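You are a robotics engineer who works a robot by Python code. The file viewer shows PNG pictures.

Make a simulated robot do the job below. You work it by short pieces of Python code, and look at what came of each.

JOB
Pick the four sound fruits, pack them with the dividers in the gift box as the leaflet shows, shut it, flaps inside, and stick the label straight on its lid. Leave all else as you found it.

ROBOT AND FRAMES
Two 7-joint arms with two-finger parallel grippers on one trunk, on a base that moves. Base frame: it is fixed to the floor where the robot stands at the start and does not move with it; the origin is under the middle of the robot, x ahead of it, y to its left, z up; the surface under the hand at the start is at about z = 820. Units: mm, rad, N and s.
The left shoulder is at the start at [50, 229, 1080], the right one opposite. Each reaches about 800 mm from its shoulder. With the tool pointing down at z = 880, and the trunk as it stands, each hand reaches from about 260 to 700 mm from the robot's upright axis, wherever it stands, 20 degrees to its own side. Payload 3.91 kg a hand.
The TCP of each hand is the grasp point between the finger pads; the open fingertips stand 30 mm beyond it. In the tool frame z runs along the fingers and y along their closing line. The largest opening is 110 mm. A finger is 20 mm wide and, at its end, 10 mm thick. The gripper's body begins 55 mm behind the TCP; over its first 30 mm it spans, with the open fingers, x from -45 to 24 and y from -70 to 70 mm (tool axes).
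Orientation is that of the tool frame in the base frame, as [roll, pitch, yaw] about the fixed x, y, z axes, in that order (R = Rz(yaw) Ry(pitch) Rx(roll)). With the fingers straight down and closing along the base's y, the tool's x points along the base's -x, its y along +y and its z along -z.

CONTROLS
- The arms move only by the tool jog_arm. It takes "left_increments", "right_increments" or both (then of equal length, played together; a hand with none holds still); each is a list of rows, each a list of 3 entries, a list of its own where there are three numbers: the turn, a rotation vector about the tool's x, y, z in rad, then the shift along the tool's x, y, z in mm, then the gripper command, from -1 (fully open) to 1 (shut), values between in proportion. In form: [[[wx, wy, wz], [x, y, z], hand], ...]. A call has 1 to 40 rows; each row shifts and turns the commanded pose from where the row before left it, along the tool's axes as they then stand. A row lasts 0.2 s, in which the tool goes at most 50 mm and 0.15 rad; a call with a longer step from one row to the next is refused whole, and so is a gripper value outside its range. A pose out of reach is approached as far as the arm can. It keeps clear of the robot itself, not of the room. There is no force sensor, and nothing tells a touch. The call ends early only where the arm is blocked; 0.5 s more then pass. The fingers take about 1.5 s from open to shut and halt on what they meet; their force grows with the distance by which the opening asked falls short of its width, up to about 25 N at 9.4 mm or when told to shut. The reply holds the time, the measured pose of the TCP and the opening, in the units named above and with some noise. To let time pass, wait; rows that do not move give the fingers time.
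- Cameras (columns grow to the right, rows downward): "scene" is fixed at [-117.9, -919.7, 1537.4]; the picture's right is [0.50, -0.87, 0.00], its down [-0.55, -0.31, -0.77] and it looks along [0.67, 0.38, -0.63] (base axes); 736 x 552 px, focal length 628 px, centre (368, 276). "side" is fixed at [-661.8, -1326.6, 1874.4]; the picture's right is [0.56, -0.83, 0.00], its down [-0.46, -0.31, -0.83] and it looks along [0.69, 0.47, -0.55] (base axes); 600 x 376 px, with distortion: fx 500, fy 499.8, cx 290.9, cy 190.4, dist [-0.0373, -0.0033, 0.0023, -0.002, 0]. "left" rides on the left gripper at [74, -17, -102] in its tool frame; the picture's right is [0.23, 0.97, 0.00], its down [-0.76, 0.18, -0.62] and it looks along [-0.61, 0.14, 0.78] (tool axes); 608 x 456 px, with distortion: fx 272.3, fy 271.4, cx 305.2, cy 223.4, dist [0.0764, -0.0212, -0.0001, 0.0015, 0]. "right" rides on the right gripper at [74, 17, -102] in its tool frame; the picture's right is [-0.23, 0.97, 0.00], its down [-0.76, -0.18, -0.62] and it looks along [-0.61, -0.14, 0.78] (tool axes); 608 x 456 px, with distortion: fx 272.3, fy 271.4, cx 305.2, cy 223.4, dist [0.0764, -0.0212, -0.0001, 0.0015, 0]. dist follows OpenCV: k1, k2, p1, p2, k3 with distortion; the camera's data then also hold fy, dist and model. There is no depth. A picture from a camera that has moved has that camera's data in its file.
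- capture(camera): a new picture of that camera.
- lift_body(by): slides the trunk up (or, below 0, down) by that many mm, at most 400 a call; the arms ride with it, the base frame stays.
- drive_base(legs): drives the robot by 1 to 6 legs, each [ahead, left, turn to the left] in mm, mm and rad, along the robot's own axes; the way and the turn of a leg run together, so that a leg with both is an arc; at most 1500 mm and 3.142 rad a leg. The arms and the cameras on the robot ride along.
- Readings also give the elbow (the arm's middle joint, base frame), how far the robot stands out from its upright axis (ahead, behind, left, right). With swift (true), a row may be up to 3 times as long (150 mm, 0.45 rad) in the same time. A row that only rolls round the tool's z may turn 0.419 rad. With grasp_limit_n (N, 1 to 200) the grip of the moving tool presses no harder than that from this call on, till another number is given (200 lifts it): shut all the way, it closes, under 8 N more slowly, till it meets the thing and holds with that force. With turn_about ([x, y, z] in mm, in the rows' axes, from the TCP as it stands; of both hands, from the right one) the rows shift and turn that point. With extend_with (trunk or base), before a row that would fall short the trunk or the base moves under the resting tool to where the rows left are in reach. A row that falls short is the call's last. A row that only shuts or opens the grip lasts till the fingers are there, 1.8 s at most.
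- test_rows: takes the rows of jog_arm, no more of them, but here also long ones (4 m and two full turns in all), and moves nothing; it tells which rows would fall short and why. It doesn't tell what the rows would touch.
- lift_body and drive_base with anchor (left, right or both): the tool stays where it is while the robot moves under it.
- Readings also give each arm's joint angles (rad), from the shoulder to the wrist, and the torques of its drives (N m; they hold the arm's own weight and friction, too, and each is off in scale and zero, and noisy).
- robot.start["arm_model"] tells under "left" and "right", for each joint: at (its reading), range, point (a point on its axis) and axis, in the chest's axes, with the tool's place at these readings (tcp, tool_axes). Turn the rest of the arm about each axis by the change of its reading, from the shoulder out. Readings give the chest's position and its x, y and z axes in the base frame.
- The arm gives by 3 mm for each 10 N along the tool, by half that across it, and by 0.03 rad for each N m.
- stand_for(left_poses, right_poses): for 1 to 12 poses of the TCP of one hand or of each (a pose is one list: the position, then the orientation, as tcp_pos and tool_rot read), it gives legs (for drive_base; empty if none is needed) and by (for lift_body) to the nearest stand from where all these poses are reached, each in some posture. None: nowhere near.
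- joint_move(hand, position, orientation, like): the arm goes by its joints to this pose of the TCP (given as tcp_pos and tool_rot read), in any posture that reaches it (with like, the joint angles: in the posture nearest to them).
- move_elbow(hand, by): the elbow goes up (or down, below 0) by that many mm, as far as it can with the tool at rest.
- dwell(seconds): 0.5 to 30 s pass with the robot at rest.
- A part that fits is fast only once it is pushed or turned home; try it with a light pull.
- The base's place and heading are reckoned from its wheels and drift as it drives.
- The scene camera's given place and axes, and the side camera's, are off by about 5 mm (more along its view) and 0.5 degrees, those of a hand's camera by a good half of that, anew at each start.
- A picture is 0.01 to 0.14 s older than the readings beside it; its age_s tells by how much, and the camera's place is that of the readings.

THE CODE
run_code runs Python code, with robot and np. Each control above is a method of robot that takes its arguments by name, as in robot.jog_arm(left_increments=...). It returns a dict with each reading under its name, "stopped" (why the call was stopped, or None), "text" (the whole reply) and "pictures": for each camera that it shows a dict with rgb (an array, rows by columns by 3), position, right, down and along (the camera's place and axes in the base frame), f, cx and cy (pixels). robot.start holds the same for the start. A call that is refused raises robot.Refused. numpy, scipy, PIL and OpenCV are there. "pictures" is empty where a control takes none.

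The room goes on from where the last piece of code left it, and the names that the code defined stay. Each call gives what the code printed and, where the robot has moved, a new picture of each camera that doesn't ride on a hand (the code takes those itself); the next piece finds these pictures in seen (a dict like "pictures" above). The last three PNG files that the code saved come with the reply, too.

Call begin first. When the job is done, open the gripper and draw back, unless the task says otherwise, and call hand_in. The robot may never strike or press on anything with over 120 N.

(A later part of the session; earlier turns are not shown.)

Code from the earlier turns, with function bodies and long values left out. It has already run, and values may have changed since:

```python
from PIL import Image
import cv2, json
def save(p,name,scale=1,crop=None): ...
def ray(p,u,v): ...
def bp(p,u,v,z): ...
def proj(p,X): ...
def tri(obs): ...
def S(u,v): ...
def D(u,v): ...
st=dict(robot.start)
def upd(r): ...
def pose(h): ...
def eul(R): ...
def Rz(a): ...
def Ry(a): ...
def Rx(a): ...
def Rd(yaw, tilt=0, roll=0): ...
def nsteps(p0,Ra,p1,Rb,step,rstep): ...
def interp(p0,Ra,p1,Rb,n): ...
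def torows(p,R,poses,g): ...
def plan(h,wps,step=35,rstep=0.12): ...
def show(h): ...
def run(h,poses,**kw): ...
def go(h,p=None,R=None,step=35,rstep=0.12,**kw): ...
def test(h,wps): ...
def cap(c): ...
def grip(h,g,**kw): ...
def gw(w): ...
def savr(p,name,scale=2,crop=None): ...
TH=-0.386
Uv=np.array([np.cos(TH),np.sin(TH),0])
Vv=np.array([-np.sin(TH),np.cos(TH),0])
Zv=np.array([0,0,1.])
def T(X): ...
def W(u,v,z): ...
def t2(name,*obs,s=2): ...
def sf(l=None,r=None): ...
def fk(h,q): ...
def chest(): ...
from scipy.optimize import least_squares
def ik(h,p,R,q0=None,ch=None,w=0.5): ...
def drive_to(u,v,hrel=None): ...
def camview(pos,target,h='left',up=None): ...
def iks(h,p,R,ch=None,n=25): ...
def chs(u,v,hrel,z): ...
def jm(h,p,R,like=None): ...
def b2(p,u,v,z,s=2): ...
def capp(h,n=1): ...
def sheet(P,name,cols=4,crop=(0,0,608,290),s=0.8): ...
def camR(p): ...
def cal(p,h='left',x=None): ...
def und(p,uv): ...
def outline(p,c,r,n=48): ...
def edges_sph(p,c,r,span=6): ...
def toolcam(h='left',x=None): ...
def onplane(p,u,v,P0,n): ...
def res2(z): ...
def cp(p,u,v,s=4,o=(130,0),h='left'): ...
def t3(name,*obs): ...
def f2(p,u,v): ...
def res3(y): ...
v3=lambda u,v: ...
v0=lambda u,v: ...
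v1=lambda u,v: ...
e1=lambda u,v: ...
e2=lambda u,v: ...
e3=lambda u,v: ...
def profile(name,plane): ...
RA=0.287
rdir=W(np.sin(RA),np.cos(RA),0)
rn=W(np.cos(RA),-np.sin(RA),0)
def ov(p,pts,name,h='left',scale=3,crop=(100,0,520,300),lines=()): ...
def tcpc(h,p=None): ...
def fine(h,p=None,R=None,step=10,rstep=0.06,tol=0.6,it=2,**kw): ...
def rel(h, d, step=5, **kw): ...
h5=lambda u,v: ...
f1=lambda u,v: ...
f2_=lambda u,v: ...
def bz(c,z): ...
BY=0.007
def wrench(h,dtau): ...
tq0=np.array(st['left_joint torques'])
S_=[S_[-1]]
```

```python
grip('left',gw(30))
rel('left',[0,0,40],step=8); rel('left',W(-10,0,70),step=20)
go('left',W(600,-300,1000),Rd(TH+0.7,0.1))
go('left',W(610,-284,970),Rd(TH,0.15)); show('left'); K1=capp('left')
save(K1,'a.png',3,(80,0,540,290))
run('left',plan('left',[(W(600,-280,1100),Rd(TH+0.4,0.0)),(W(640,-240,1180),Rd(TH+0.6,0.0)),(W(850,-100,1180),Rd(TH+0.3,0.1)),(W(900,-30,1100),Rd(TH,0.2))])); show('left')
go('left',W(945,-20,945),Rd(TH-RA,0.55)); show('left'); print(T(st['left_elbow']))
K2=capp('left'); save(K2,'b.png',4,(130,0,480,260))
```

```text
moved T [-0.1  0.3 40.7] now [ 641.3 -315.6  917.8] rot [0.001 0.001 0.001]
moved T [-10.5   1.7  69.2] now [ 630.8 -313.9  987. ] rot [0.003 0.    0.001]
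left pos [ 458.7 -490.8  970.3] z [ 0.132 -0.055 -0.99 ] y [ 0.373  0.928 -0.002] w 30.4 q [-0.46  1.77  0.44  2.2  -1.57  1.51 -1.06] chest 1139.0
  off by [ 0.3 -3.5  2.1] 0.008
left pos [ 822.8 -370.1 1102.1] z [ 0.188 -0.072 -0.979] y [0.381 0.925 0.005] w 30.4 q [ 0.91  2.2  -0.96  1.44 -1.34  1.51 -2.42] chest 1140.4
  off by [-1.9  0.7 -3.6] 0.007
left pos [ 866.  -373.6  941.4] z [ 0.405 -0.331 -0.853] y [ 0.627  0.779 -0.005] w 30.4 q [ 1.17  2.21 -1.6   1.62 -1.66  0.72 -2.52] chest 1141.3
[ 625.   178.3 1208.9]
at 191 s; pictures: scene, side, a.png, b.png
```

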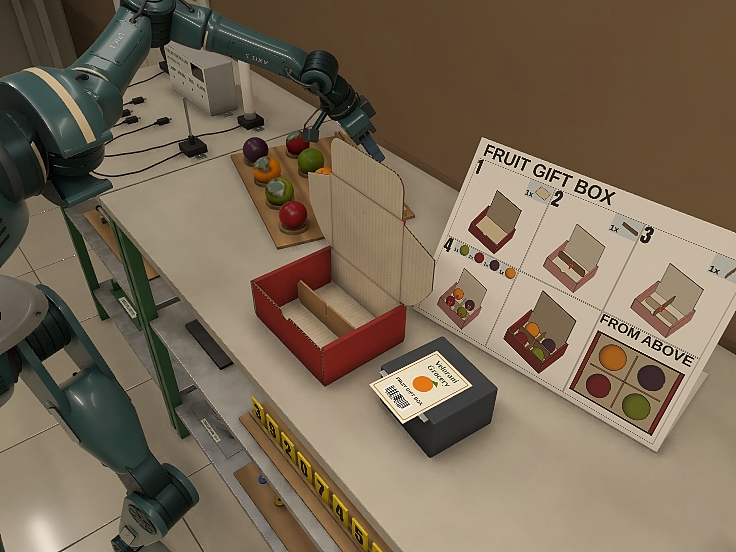

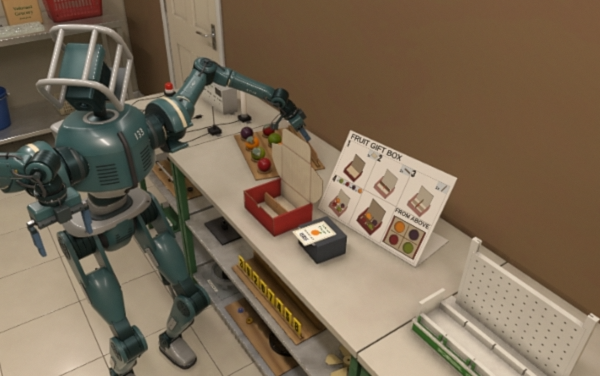

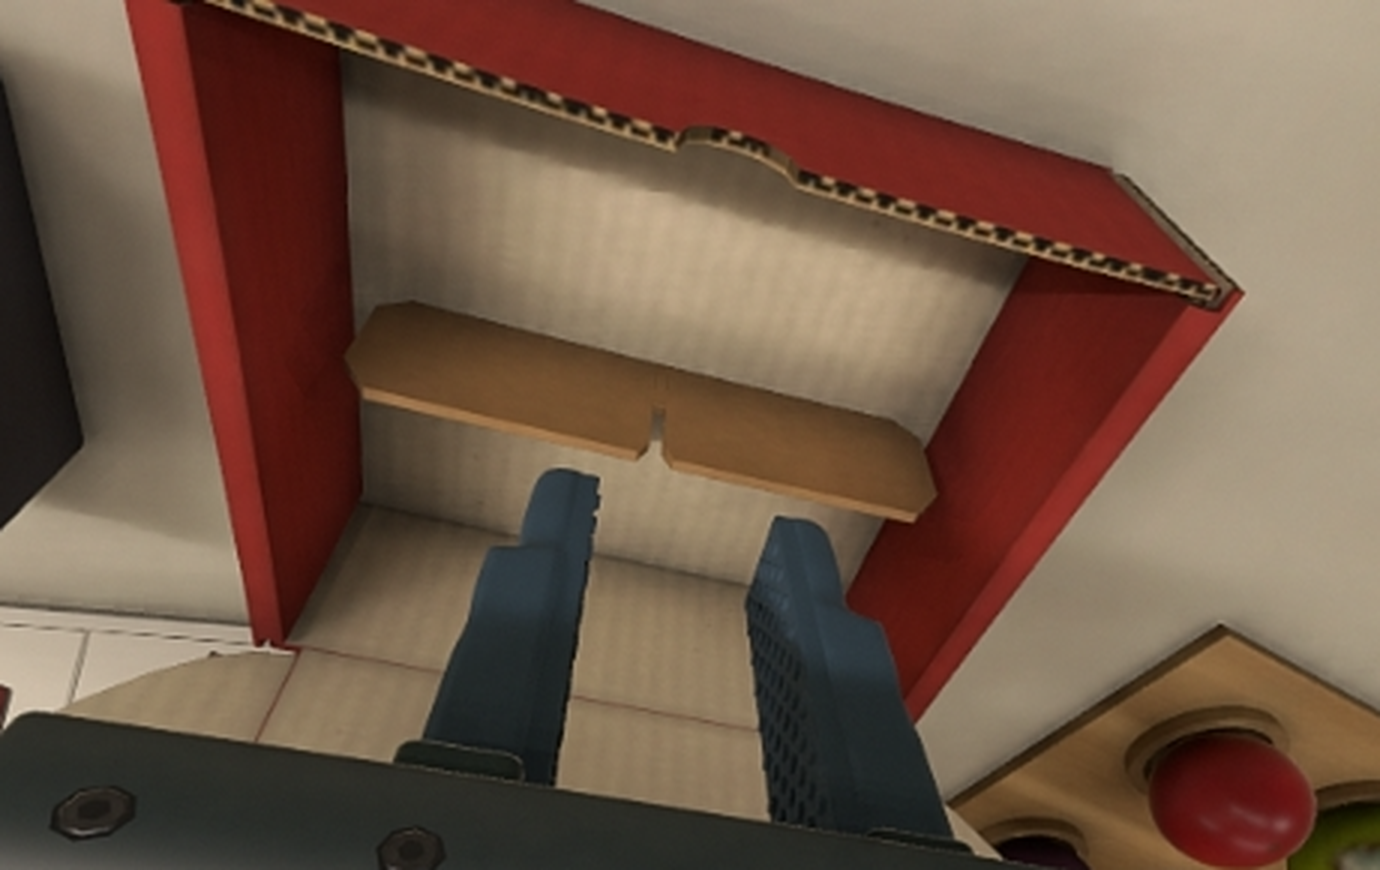

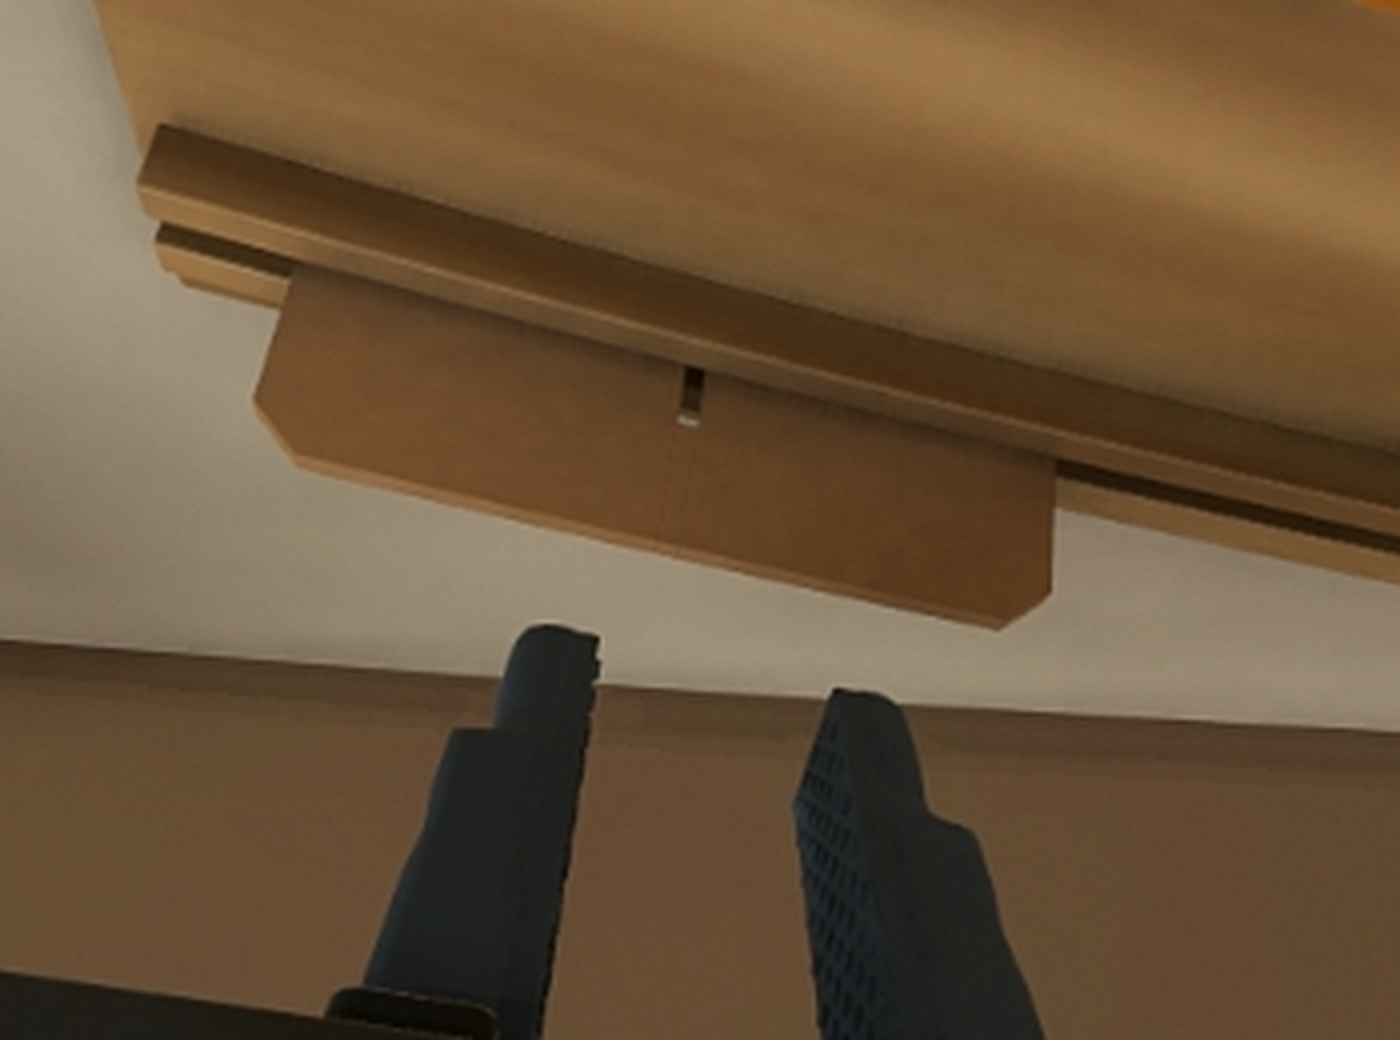

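```python
go('left',W(930,-50,960),Rd(TH+0.5,0.3)); show('left')
K3=capp('left'); save(K3,'a.png',4,(100,0,450,260))
k2=lambda u,v: cp(K2,u,v)
for nm,c in dict(TR=k2(299,458),TL=k2(1001,624)).items(): print(nm,bz(c,877))
k1=lambda u,v: cp(K1,u,v,3,(80,0))
for nm,c in dict(TR=k1(363,390),SR=k1(640,452),SL=k1(670,459),TL=k1(915,512)).items(): print(nm,bz(c,873), T(onplane(*c,W(639.5,0,0),Uv)))
for nm,c in dict(BR=k1(414,301),BL=k1(891,419),slot=k1(659,407)).items(): print(nm,bz(c,822),T(onplane(*c,W(639.5,0,0),Uv)))
```

```text
off by [1.6 0.6 3.1] 0.01
left pos [ 844.3 -395.9  963.1] z [ 0.298  0.033 -0.954] y [-0.121  0.993 -0.003] w 30.4 q [ 0.99  2.01 -1.29  1.46 -1.61  1.28 -1.74] chest 1139.0
TR [958.8 -94.3 877. ]
TL [992.7  19.6 877. ]
TR [ 638.8 -357.1  873. ] [ 639.5 -357.5  871.8]
SR [ 637.9 -287.2  873. ] [ 639.5 -287.1  870.4]
SL [ 637.9 -279.1  873. ] [ 639.5 -278.9  870.5]
TL [ 637.6 -210.1  873. ] [ 639.5 -208.7  869.9]
BR [ 638.5 -357.1  822. ] [ 639.5 -357.6  819.9]
BL [ 638.5 -209.1  822. ] [ 639.5 -208.4  820. ]
slot [ 652.4 -281.5  822. ] [ 639.5 -283.1  845.4]
at 194 s; pictures: scene, side, a.png
```

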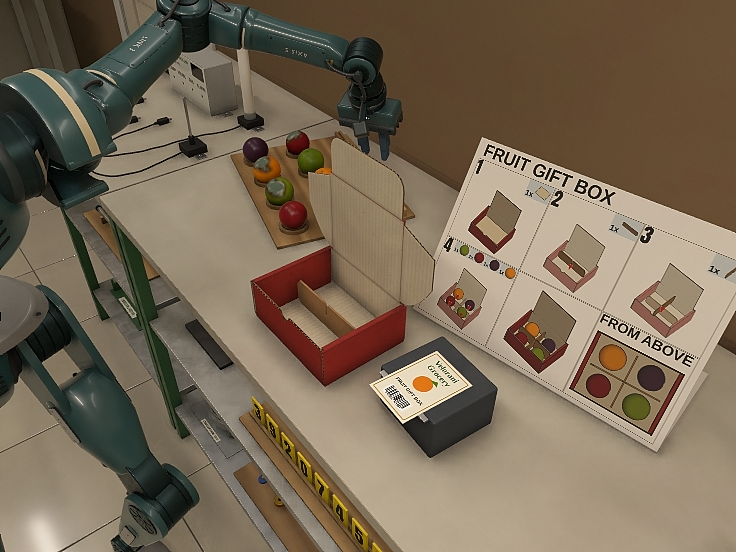

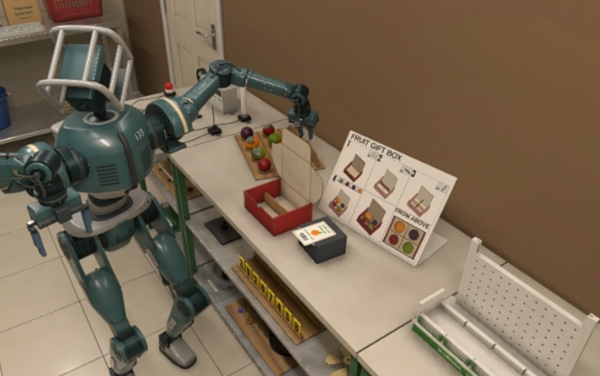

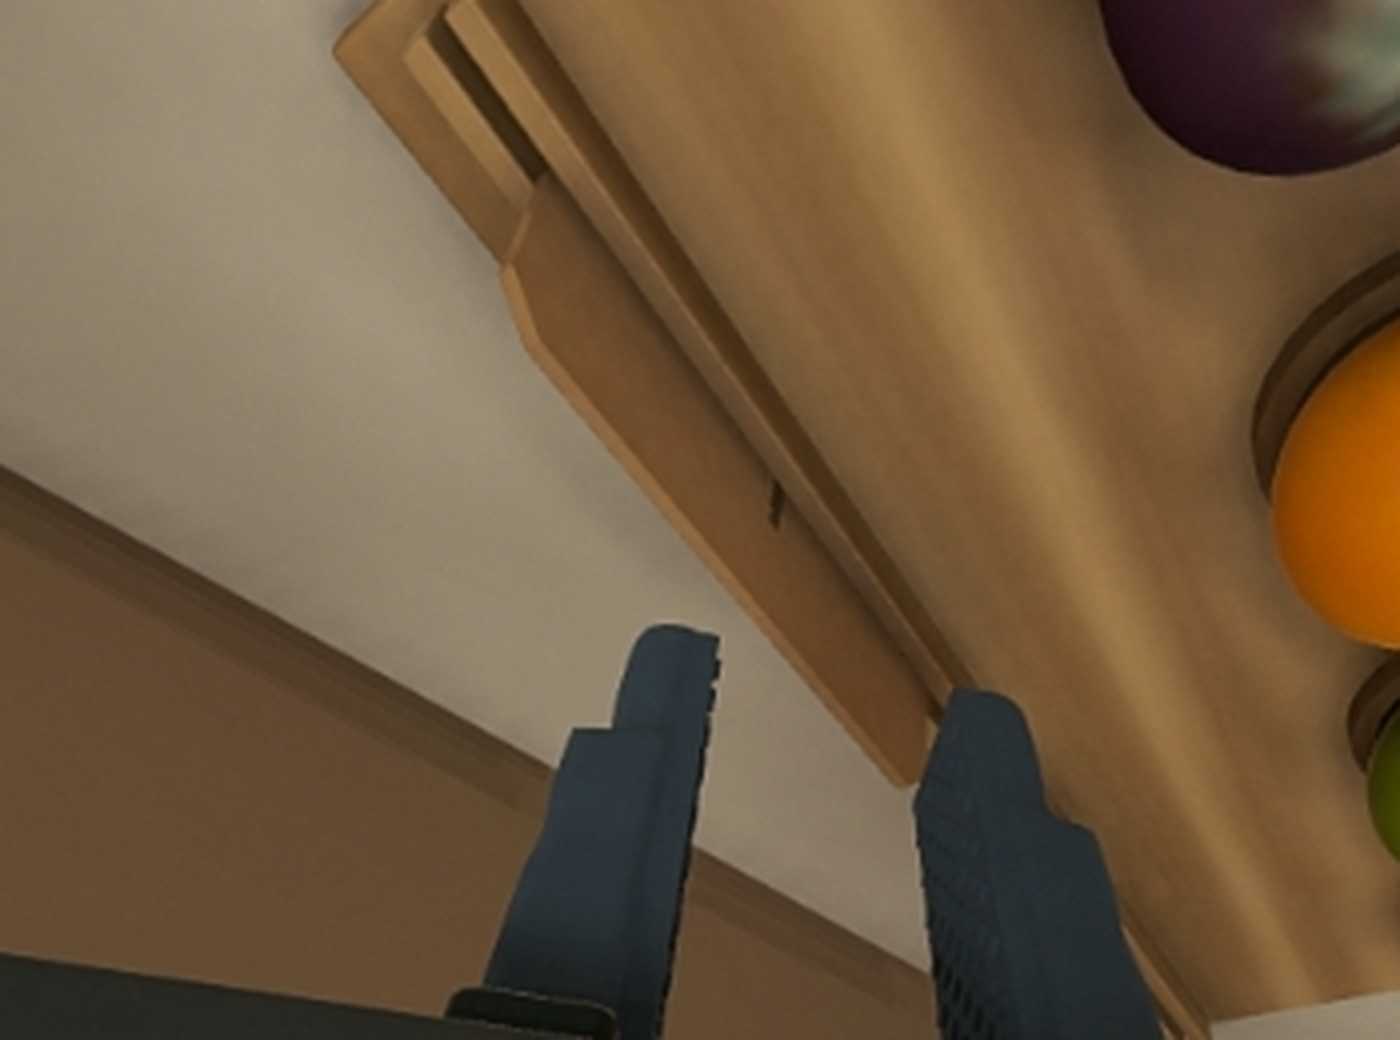

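```python
k3=lambda u,v: cp(K3,u,v,4,(100,0))
bTR=t3('TR',k2(299,458),k3(541,340)); bTL=t3('TL',k2(1001,624),k3(907,784)); bS=t3('slot top',k2(688,427),k3(774,526)); t3('R low',k2(257,399),k3(516,263))
print(T((bTR+bTL)/2), np.arctan2((bTL-bTR)@Uv,(bTL-bTR)@Vv))
Bmid=(bTR+bTL)/2+1.5*rn; Bmid[2]=876.5
RgB=Rd(TH-RA+np.pi/2,0.25)
pB=Bmid+22*rdir+[0,0,-20]-30*RgB[:,2]
go('left',pB+[0,0,80],RgB); fine('left',pB+[0,0,40],RgB,it=1); show('left')
K4=capp('left'); ov(K4,[Bmid,bTR,bTL],'a.png',lines=[(Bmid-59*rdir,Bmid+59*rdir)])
```

```text
TR T [955.  -92.1 879.8] [0.5, 0.5]
TL T [987.1  18.7 880.6] [0.4, 0.4]
slot top T [971.2 -36.3 855.7] [0.3, 0.3]
R low T [952.4 -99.6 871.6] [0.3, 0.3]
[971.1 -36.7 880.2] 0.28135708700876483
fine err T [ 0.5 -1.6  0.1] [-0.    -0.003  0.002] k 1
left pos [ 896.9 -391.1  925.7] z [ 0.156  0.194 -0.969] y [-0.78   0.625 -0.001] w 30.4 q [ 0.87  1.74 -1.23  0.92 -1.51  1.43 -1.3 ] chest 1139.0
at 198 s; pictures: scene, side, a.png
```

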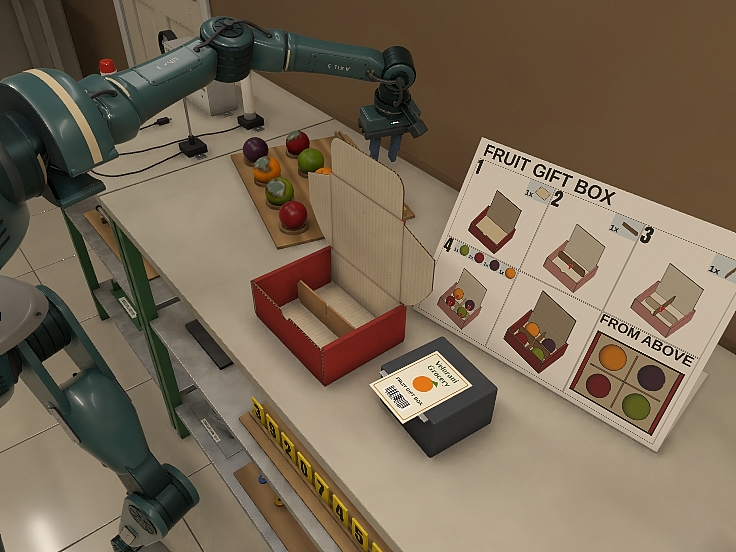

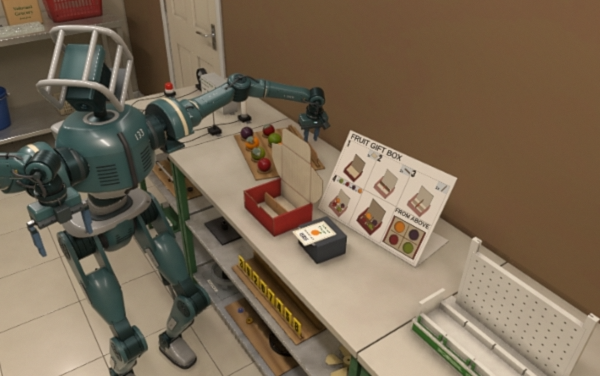

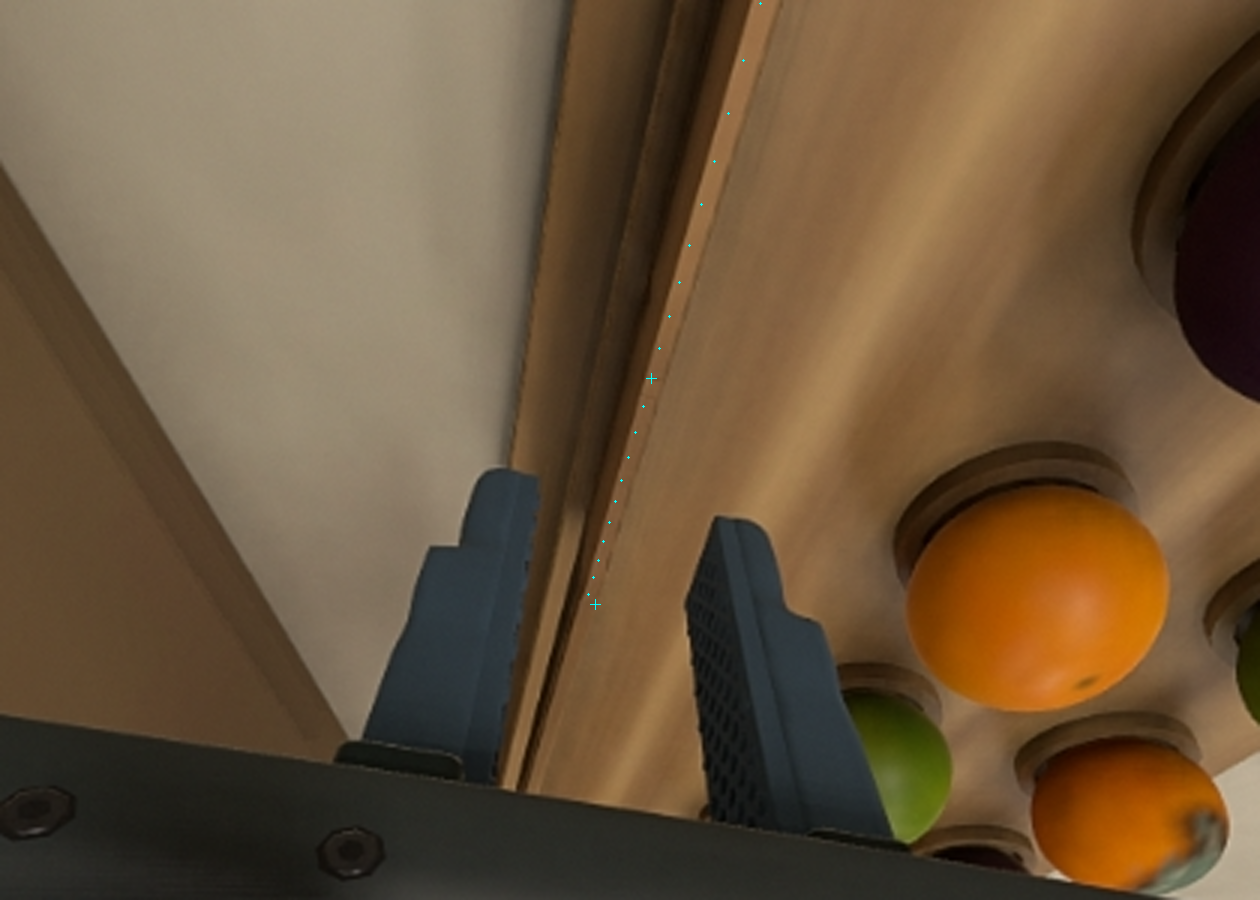

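```python
fine('left',pB-0.3*rn,RgB,it=1); K5=capp('left')
grip('left',gw(10)); grip('left',1.0); K6=capp('left'); tB,RBg=tcpc('left',K6); print(T(tB),st['left_grip_width'], 'mid in tool',RBg.T@(Bmid-tB))
rel('left',[0,0,20],step=5); rel('left',[0,0,50],step=15)
K7=capp('left'); sheet([K5,K6,K7],'a.png',3,(230,0,400,260),3.5)
```

```text
fine err T [-0.6 -0.7 -0.1] [-0.003  0.007 -0.004] k 1
[976.3 -24.1 885.4] 2.1 mid in tool [15.356  0.061  5.403]
moved T [-1.4 -0.1 19.8] now [974.9 -24.2 905.1] rot [-0.001 -0.001 -0.003]
moved T [ 0.2  1.6 50.9] now [975.2 -22.5 956. ] rot [ 0.002 -0.001  0.002]
at 205 s; pictures: scene, side, a.png
```

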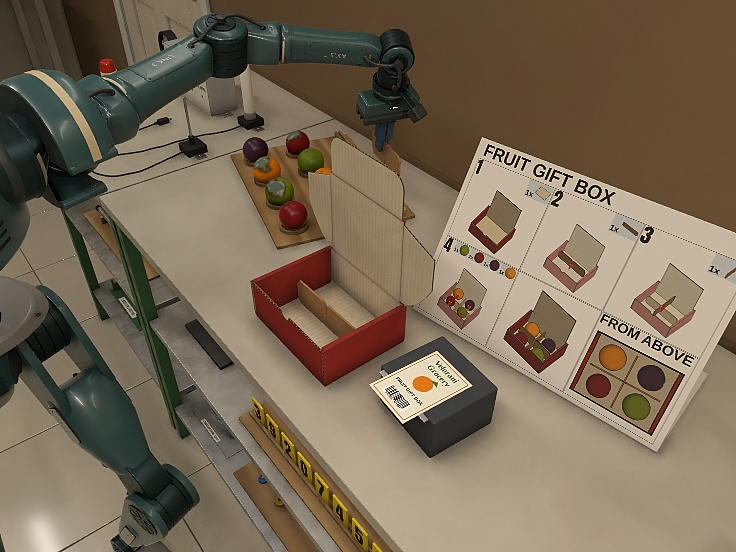

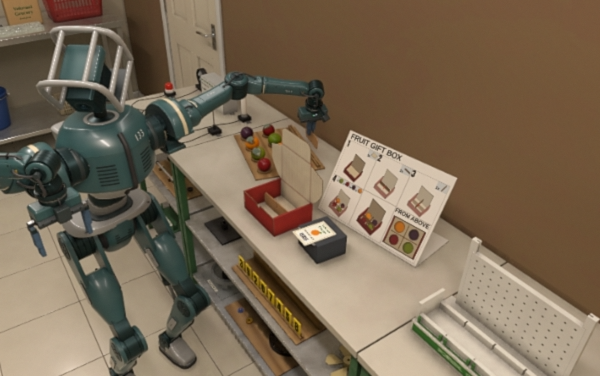

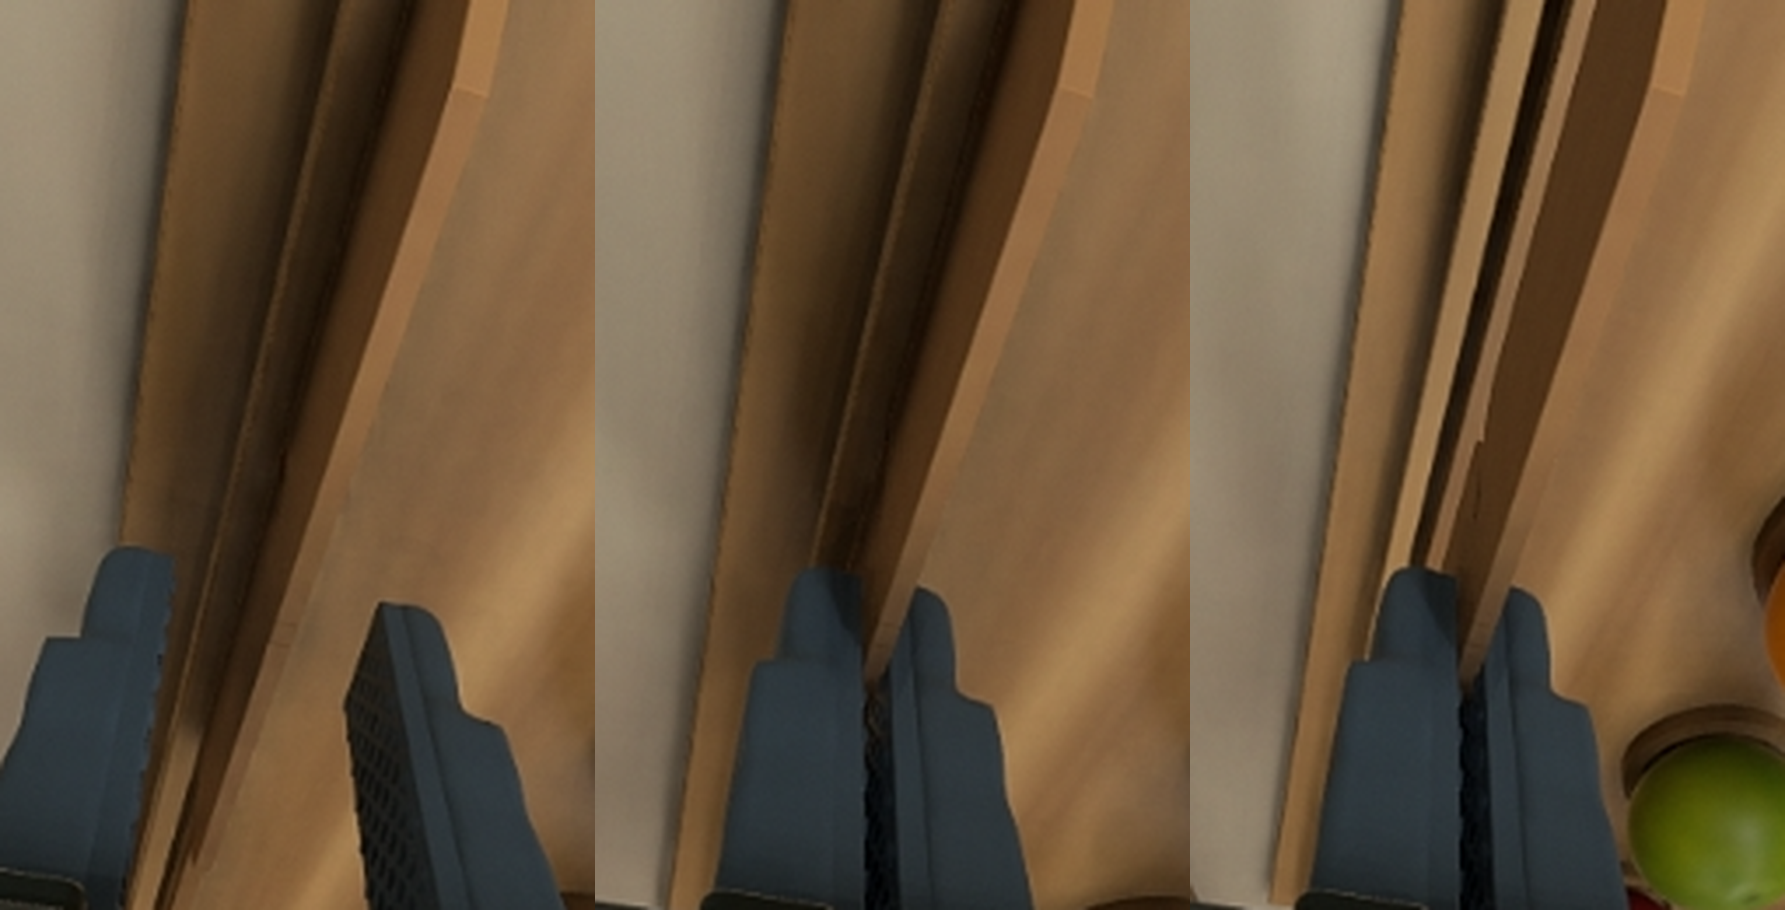

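```python
go('left',W(930,-30,1080),Rd(TH+1.0,0.15))
upd(robot.lift_body(by=50))
run('left',plan('left',[(W(850,-60,1200),Rd(TH+0.6,0.05)),(W(620,-270,1200),Rd(TH+0.2,0.05)),(W(580,-300,1080),Rd(TH,0.05))],step=30)); show('left')
upd(robot.lift_body(by=-50))
RpB=Rd(TH-BY,0.25)
go('left',W(600,-283,1000),RpB); show('left'); K8=capp('left')
def rect_tool(p,t,R,name,a=(-80,100),b=(-30,80),sc=8,y=0):
    A,B=np.meshgrid(np.arange(a[0],a[1],1/sc),np.arange(b[0],b[1],1/sc))
    X=t+A.reshape(-1,1)*R[:,0]+B.reshape(-1,1)*R[:,2]+y*R[:,1]
    uv=proj(p,X).reshape(A.shape+(2,)).astype(np.float32)
    o=cv2.remap(p['rgb'],uv[...,0],uv[...,1],cv2.INTER_CUBIC)
    Image.fromarray(o).save(name)
t,R=tcpc('left',K8); rect_tool(cap('scene'),t,R,'a.png')
save(K8,'b.png',5,(220,0,400,240))
```

```text
off by [-2.  -2.  -1.9] 0.008
left pos [ 422.4 -498.3 1078.1] z [ 0.043 -0.013 -0.999] y [0.371 0.928 0.004] w 2.0 q [-0.22  2.16  0.22  2.13 -1.14  1.26 -1.16] chest 1191.0
left pos [ 451.5 -486.8  998.7] z [ 0.227 -0.095 -0.969] y [ 0.384  0.923 -0.001] w 2.0 q [-0.21  2.21  0.09  2.26 -1.39  1.2  -1.02] chest 1140.2
at 214 s; pictures: scene, side, a.png, b.png
```

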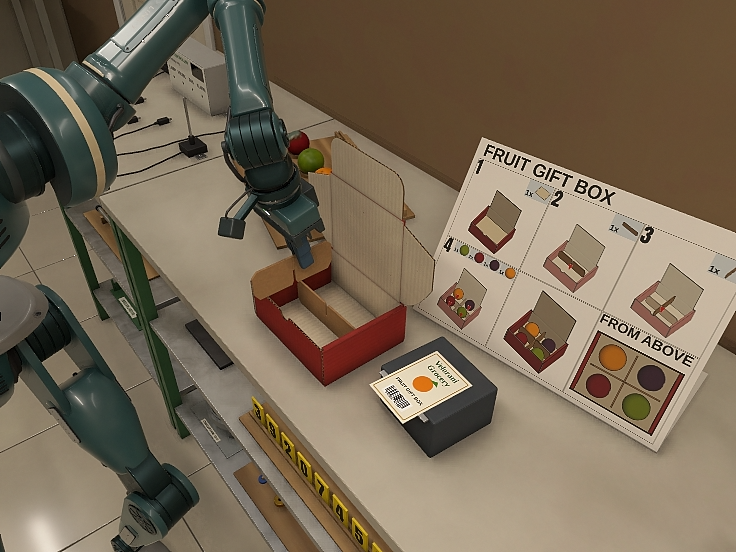

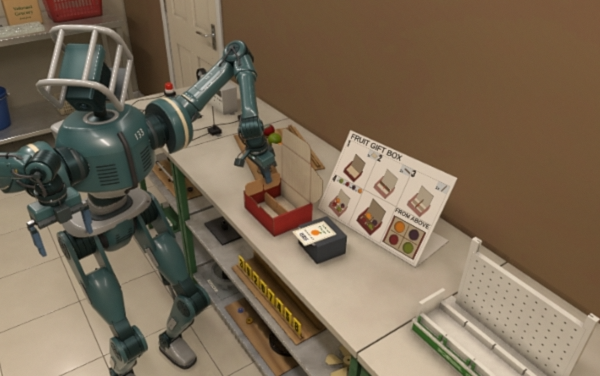

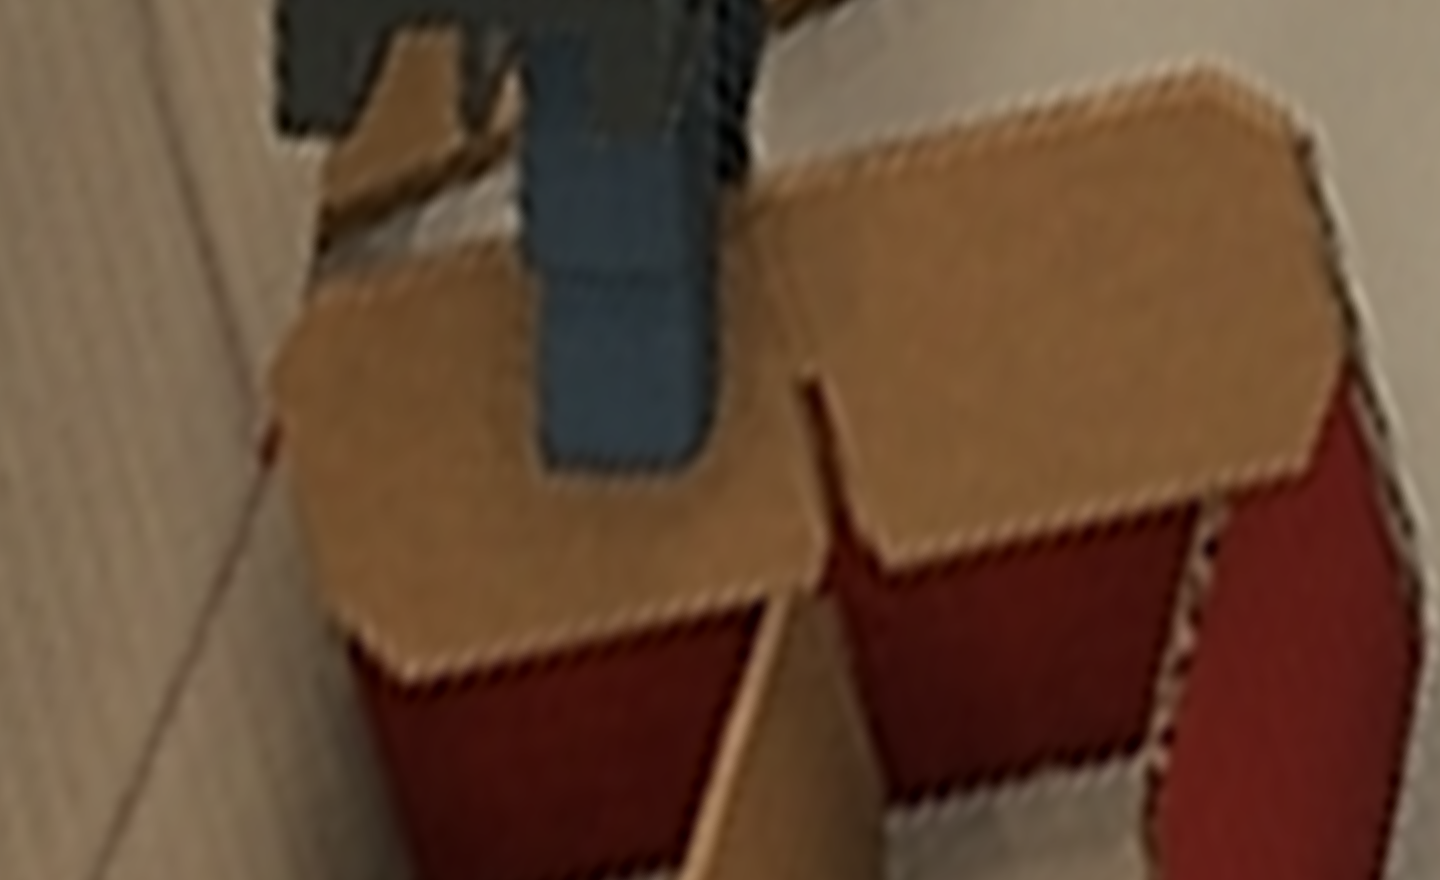

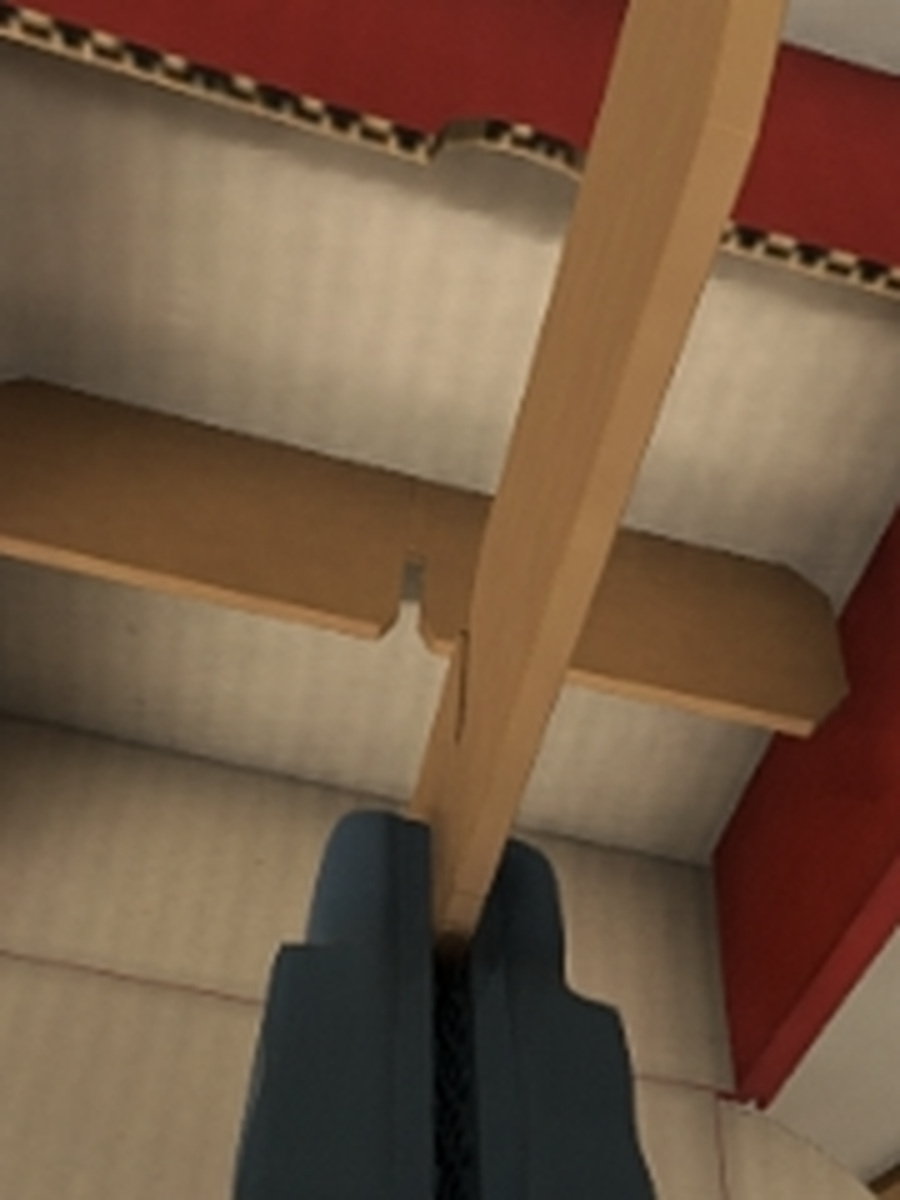

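```python
tc=toolcam()
dn=np.array([np.sin(.25),0,np.cos(.25)]); al=np.array([np.cos(.25),0,-np.sin(.25)])  # down, and along toward the camera
obsB=[((458,628),-4.2,50.5),((481,552),4.2,50.5),((706,121),58.3,0),((445,890),0,0)]
def rb(z):
    out=[]
    for (u,v),a,d in obsB:
        X=np.array([z[0],-1.5+z[2],z[1]])+a*al+d*dn
        out+=list(proj(tc,X)-[220+(u+.5)/5-.5,(v+.5)/5-.5])
    return out
sb=least_squares(rb,[15.4,5.4,0]); print(sb.x,np.round(sb.fun,1))
mouthT=np.array([sb.x[0],0,sb.x[1]])+50.5*dn; print(mouthT, np.array([15.36,0,5.4])+50.5*dn)
k8=lambda u,v: cp(K8,u,v,5,(220,0))
t3('A slot R',k1(640,452),k8(380,627)); 
print(bz(k8(380,627),871.5),bz(k8(424,638),871.5),bz(k8(812,724),871.5),bz(k8(783,564),821))
```

```text
[14.958  2.627  0.336] [ 0.6 -3.  -0.2 -1.6 -0.5  0.7  0.5  2.5]
[27.452  0.    51.557] [27.854  0.    54.33 ]
A slot R T [ 590.5 -291.6  949.1] [0.2, 0.2]
[ 641.8 -287.9  871.5] [ 642.  -280.1  871.5] [ 642.2 -208.5  871.5] [ 641.8 -209.2  821. ]
at 214 s; pictures: none, as the robot has not moved
```

```python
mouthT=np.array([27.5,0,53.])
def tcp_for(m): return m-RpB@mouthT
go('left',tcp_for(W(641,-283.5,925)),RpB,step=15)
fine('left',tcp_for(W(641.5,-283.5,884)),RpB,step=6,it=1); show('left')
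K9=capp('left'); save(K9,'a.png',3,(60,0,560,260)); save(K9,'b.png',10,(270,80,360,180))
save(cap('scene'),'c.png',6,(240,230,420,390))
```

```text
fine err T [ 0.4  1.7 -0.7] [-0.002 -0.004  0.001] k 1
left pos [ 502.8 -508.4  942.9] z [ 0.232 -0.096 -0.968] y [0.384 0.923 0.001] w 2.0 q [-0.3   2.09 -0.04  2.15 -1.57  1.11 -1.1 ] chest 1140.2
at 218 s; pictures: scene, side, a.png, b.png, c.png
```

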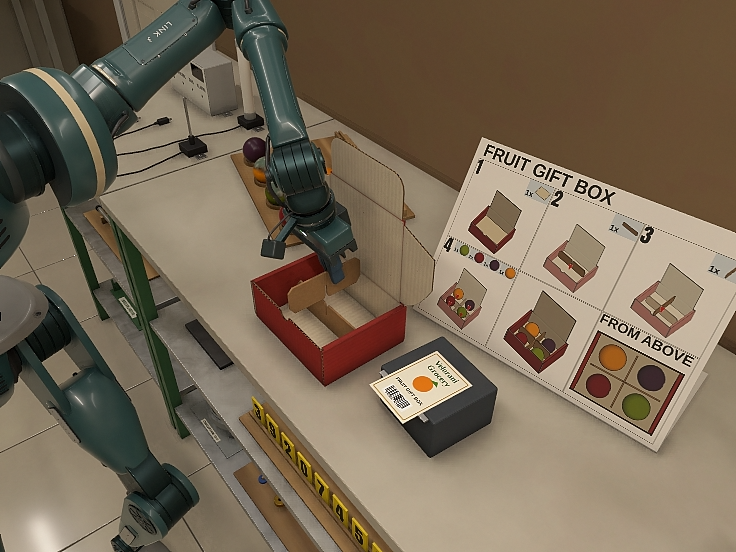

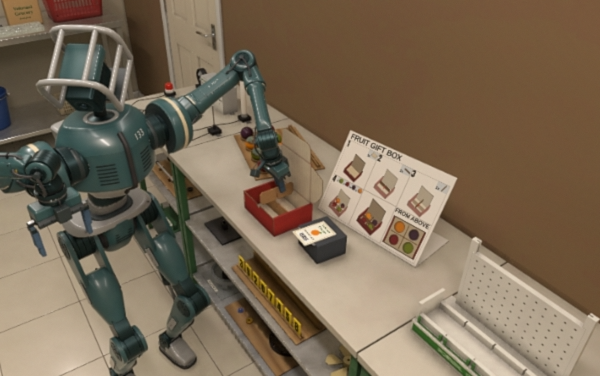

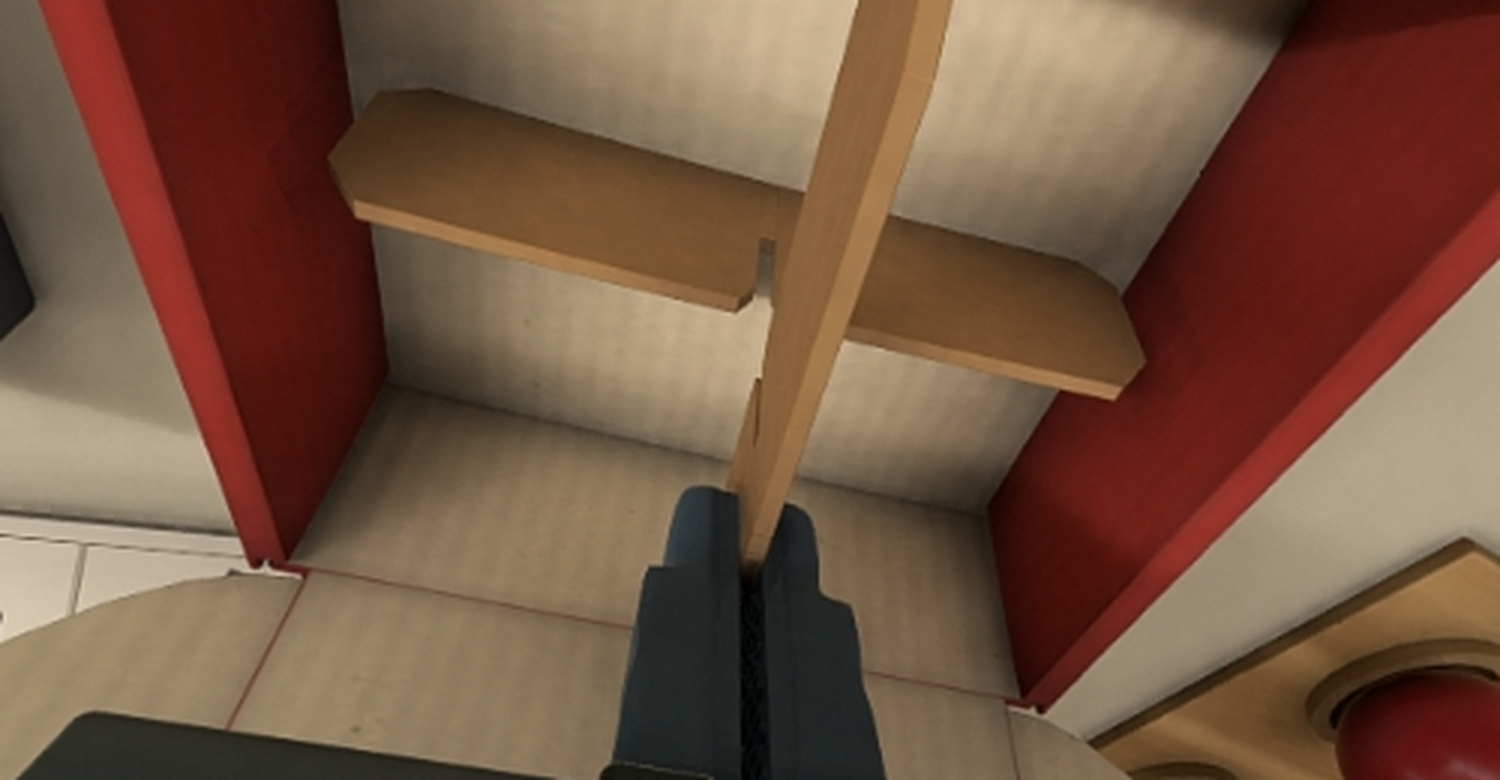

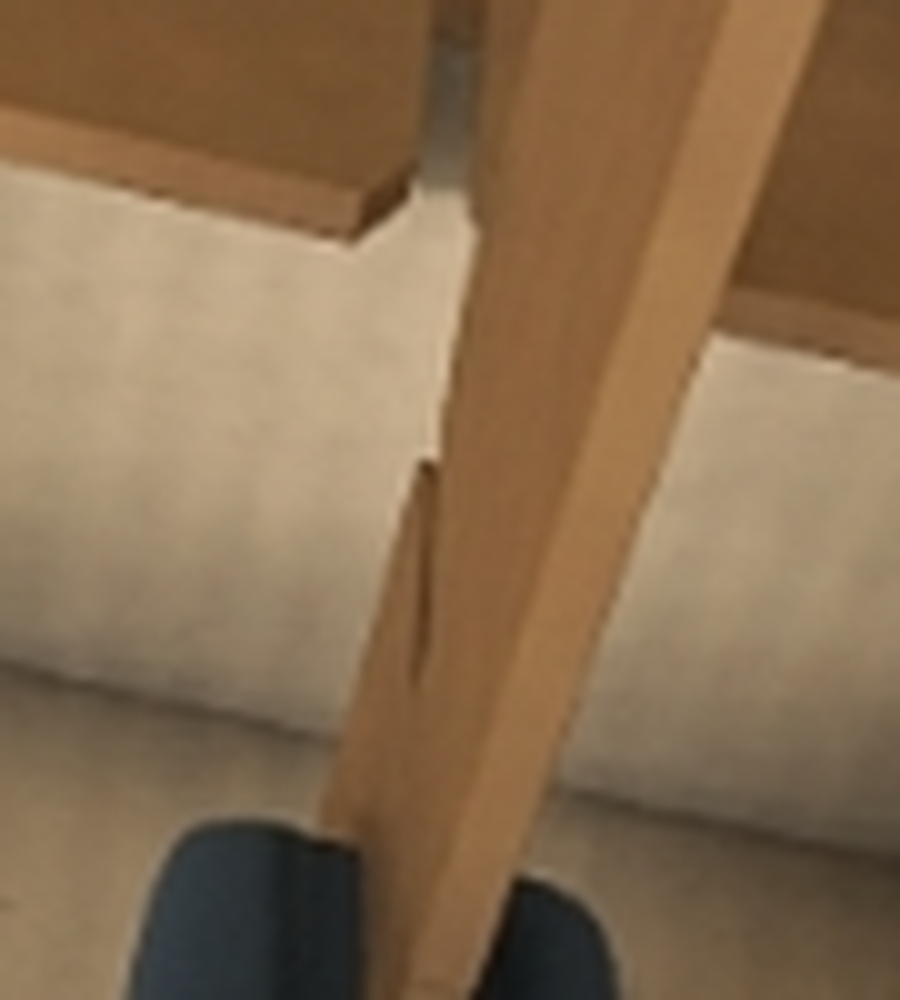

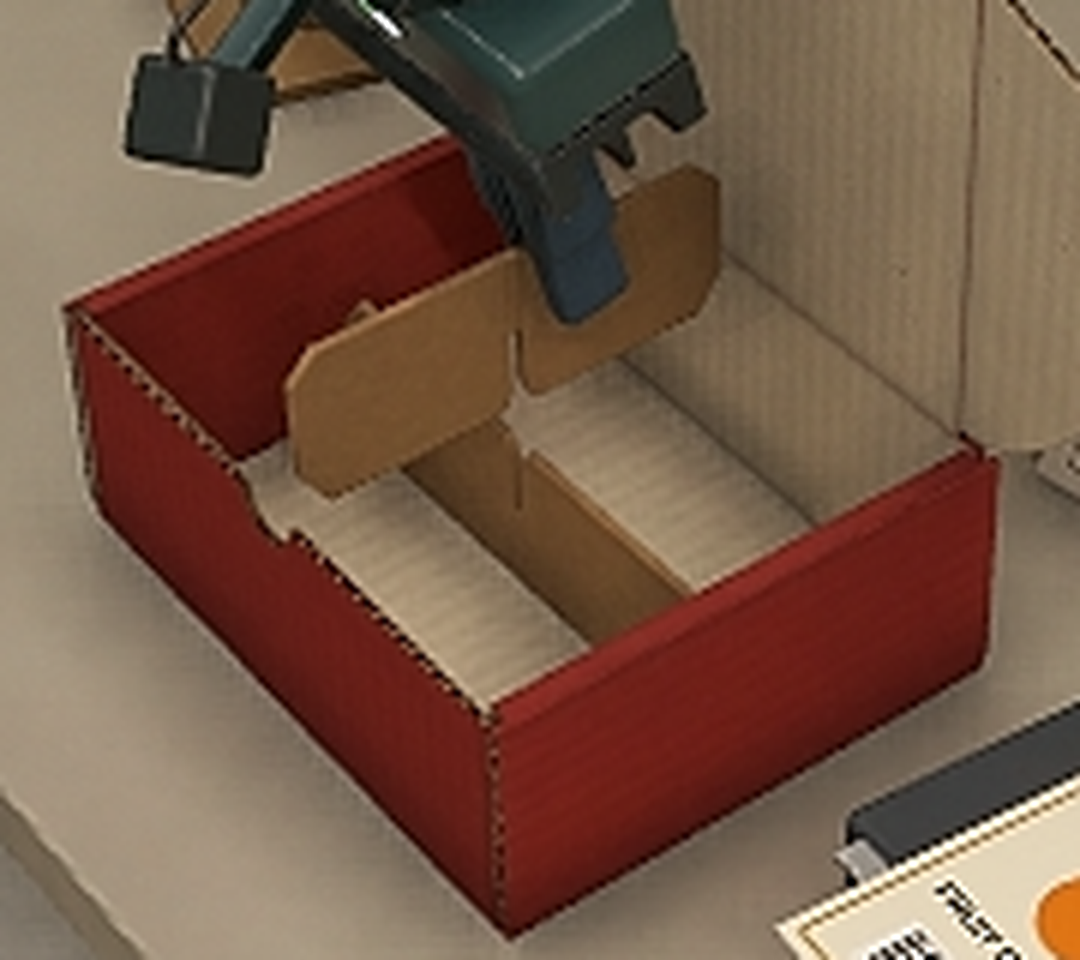

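```python
def fitA(p,obs,L=74.2,Hh=50.5):
    q=cal(p); t,R=tcpc('left',p)
    def f(z):
        dv=W(np.sin(z[3]),np.cos(z[3]),0); du=W(np.cos(z[3]),-np.sin(z[3]),0); out=[]
        for (u,v),a,d,th in obs:
            out+=list(proj(q,W(*z[:3])+a*dv-d*Zv+th*du)-[u,v])
        return out
    s=least_squares(f,[641,-283,871.5,0]); print('A slot T',s.x,np.round(s.fun,1)); m=t+R@mouthT; print('mouth T',T(m),'offset to go',s.x[:3]-T(m),'tool yaw',np.arctan2(R[:,1]@Uv,R[:,1]@Vv)); return s.x
c3=lambda u,v:(60+(u+.5)/3-.5,(v+.5)/3-.5); c10=lambda u,v:(270+(u+.5)/10-.5,80+(v+.5)/10-.5)
zA=fitA(K9,[(c3(356,202),-74.2,0,-1.5),(c3(356,218),-74.2,0,1.5),(c3(1119,386),74.2,0,-1.5),(c3(1114,400),74.2,0,1.5),(c3(430,87),-74.2,50.5,-1.5),(c3(1074,260),74.2,50.5,-1.5),(c10(358,195),-4.2,0,-1.5),(c10(353,242),-4.2,0,1.5),(c3(768,238),0,25,-1.5)])
```

```text
A slot T [ 642.95  -283.5    871.258   -0.001] [-0.9 -0.5  0.1 -0.   0.2 -0.1 -1.1 -0.5  0.1  0.3  0.3 -0.5  1.2  0.3
  0.6  0.6 -0.4  0.3]
mouth T [ 642.2 -281.7  883.2] offset to go [  0.75   -1.8   -11.942] tool yaw 0.008047956962164166
at 218 s; pictures: none, as the robot has not moved
```

```python
rel('left',W(0.3,-1.9,0)); rel('left',[0,0,-9],step=3)
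K10=capp('left'); tq0=np.array(st['left_joint torques'])
save(K10,'a.png',3,(60,0,560,260)); save(K10,'b.png',10,(270,80,360,180))
save(cap('scene'),'c.png',12,(295,265,365,335))
```

```text
moved T [-0.6 -3.3  1.2] now [ 654.9 -285.2  942.6] rot [ 0.     0.001 -0.001]
moved T [  1.2  -0.1 -10.1] now [ 656.2 -285.2  932.6] rot [0.001 0.    0.   ]
at 220 s; pictures: scene, side, a.png, b.png, c.png
```

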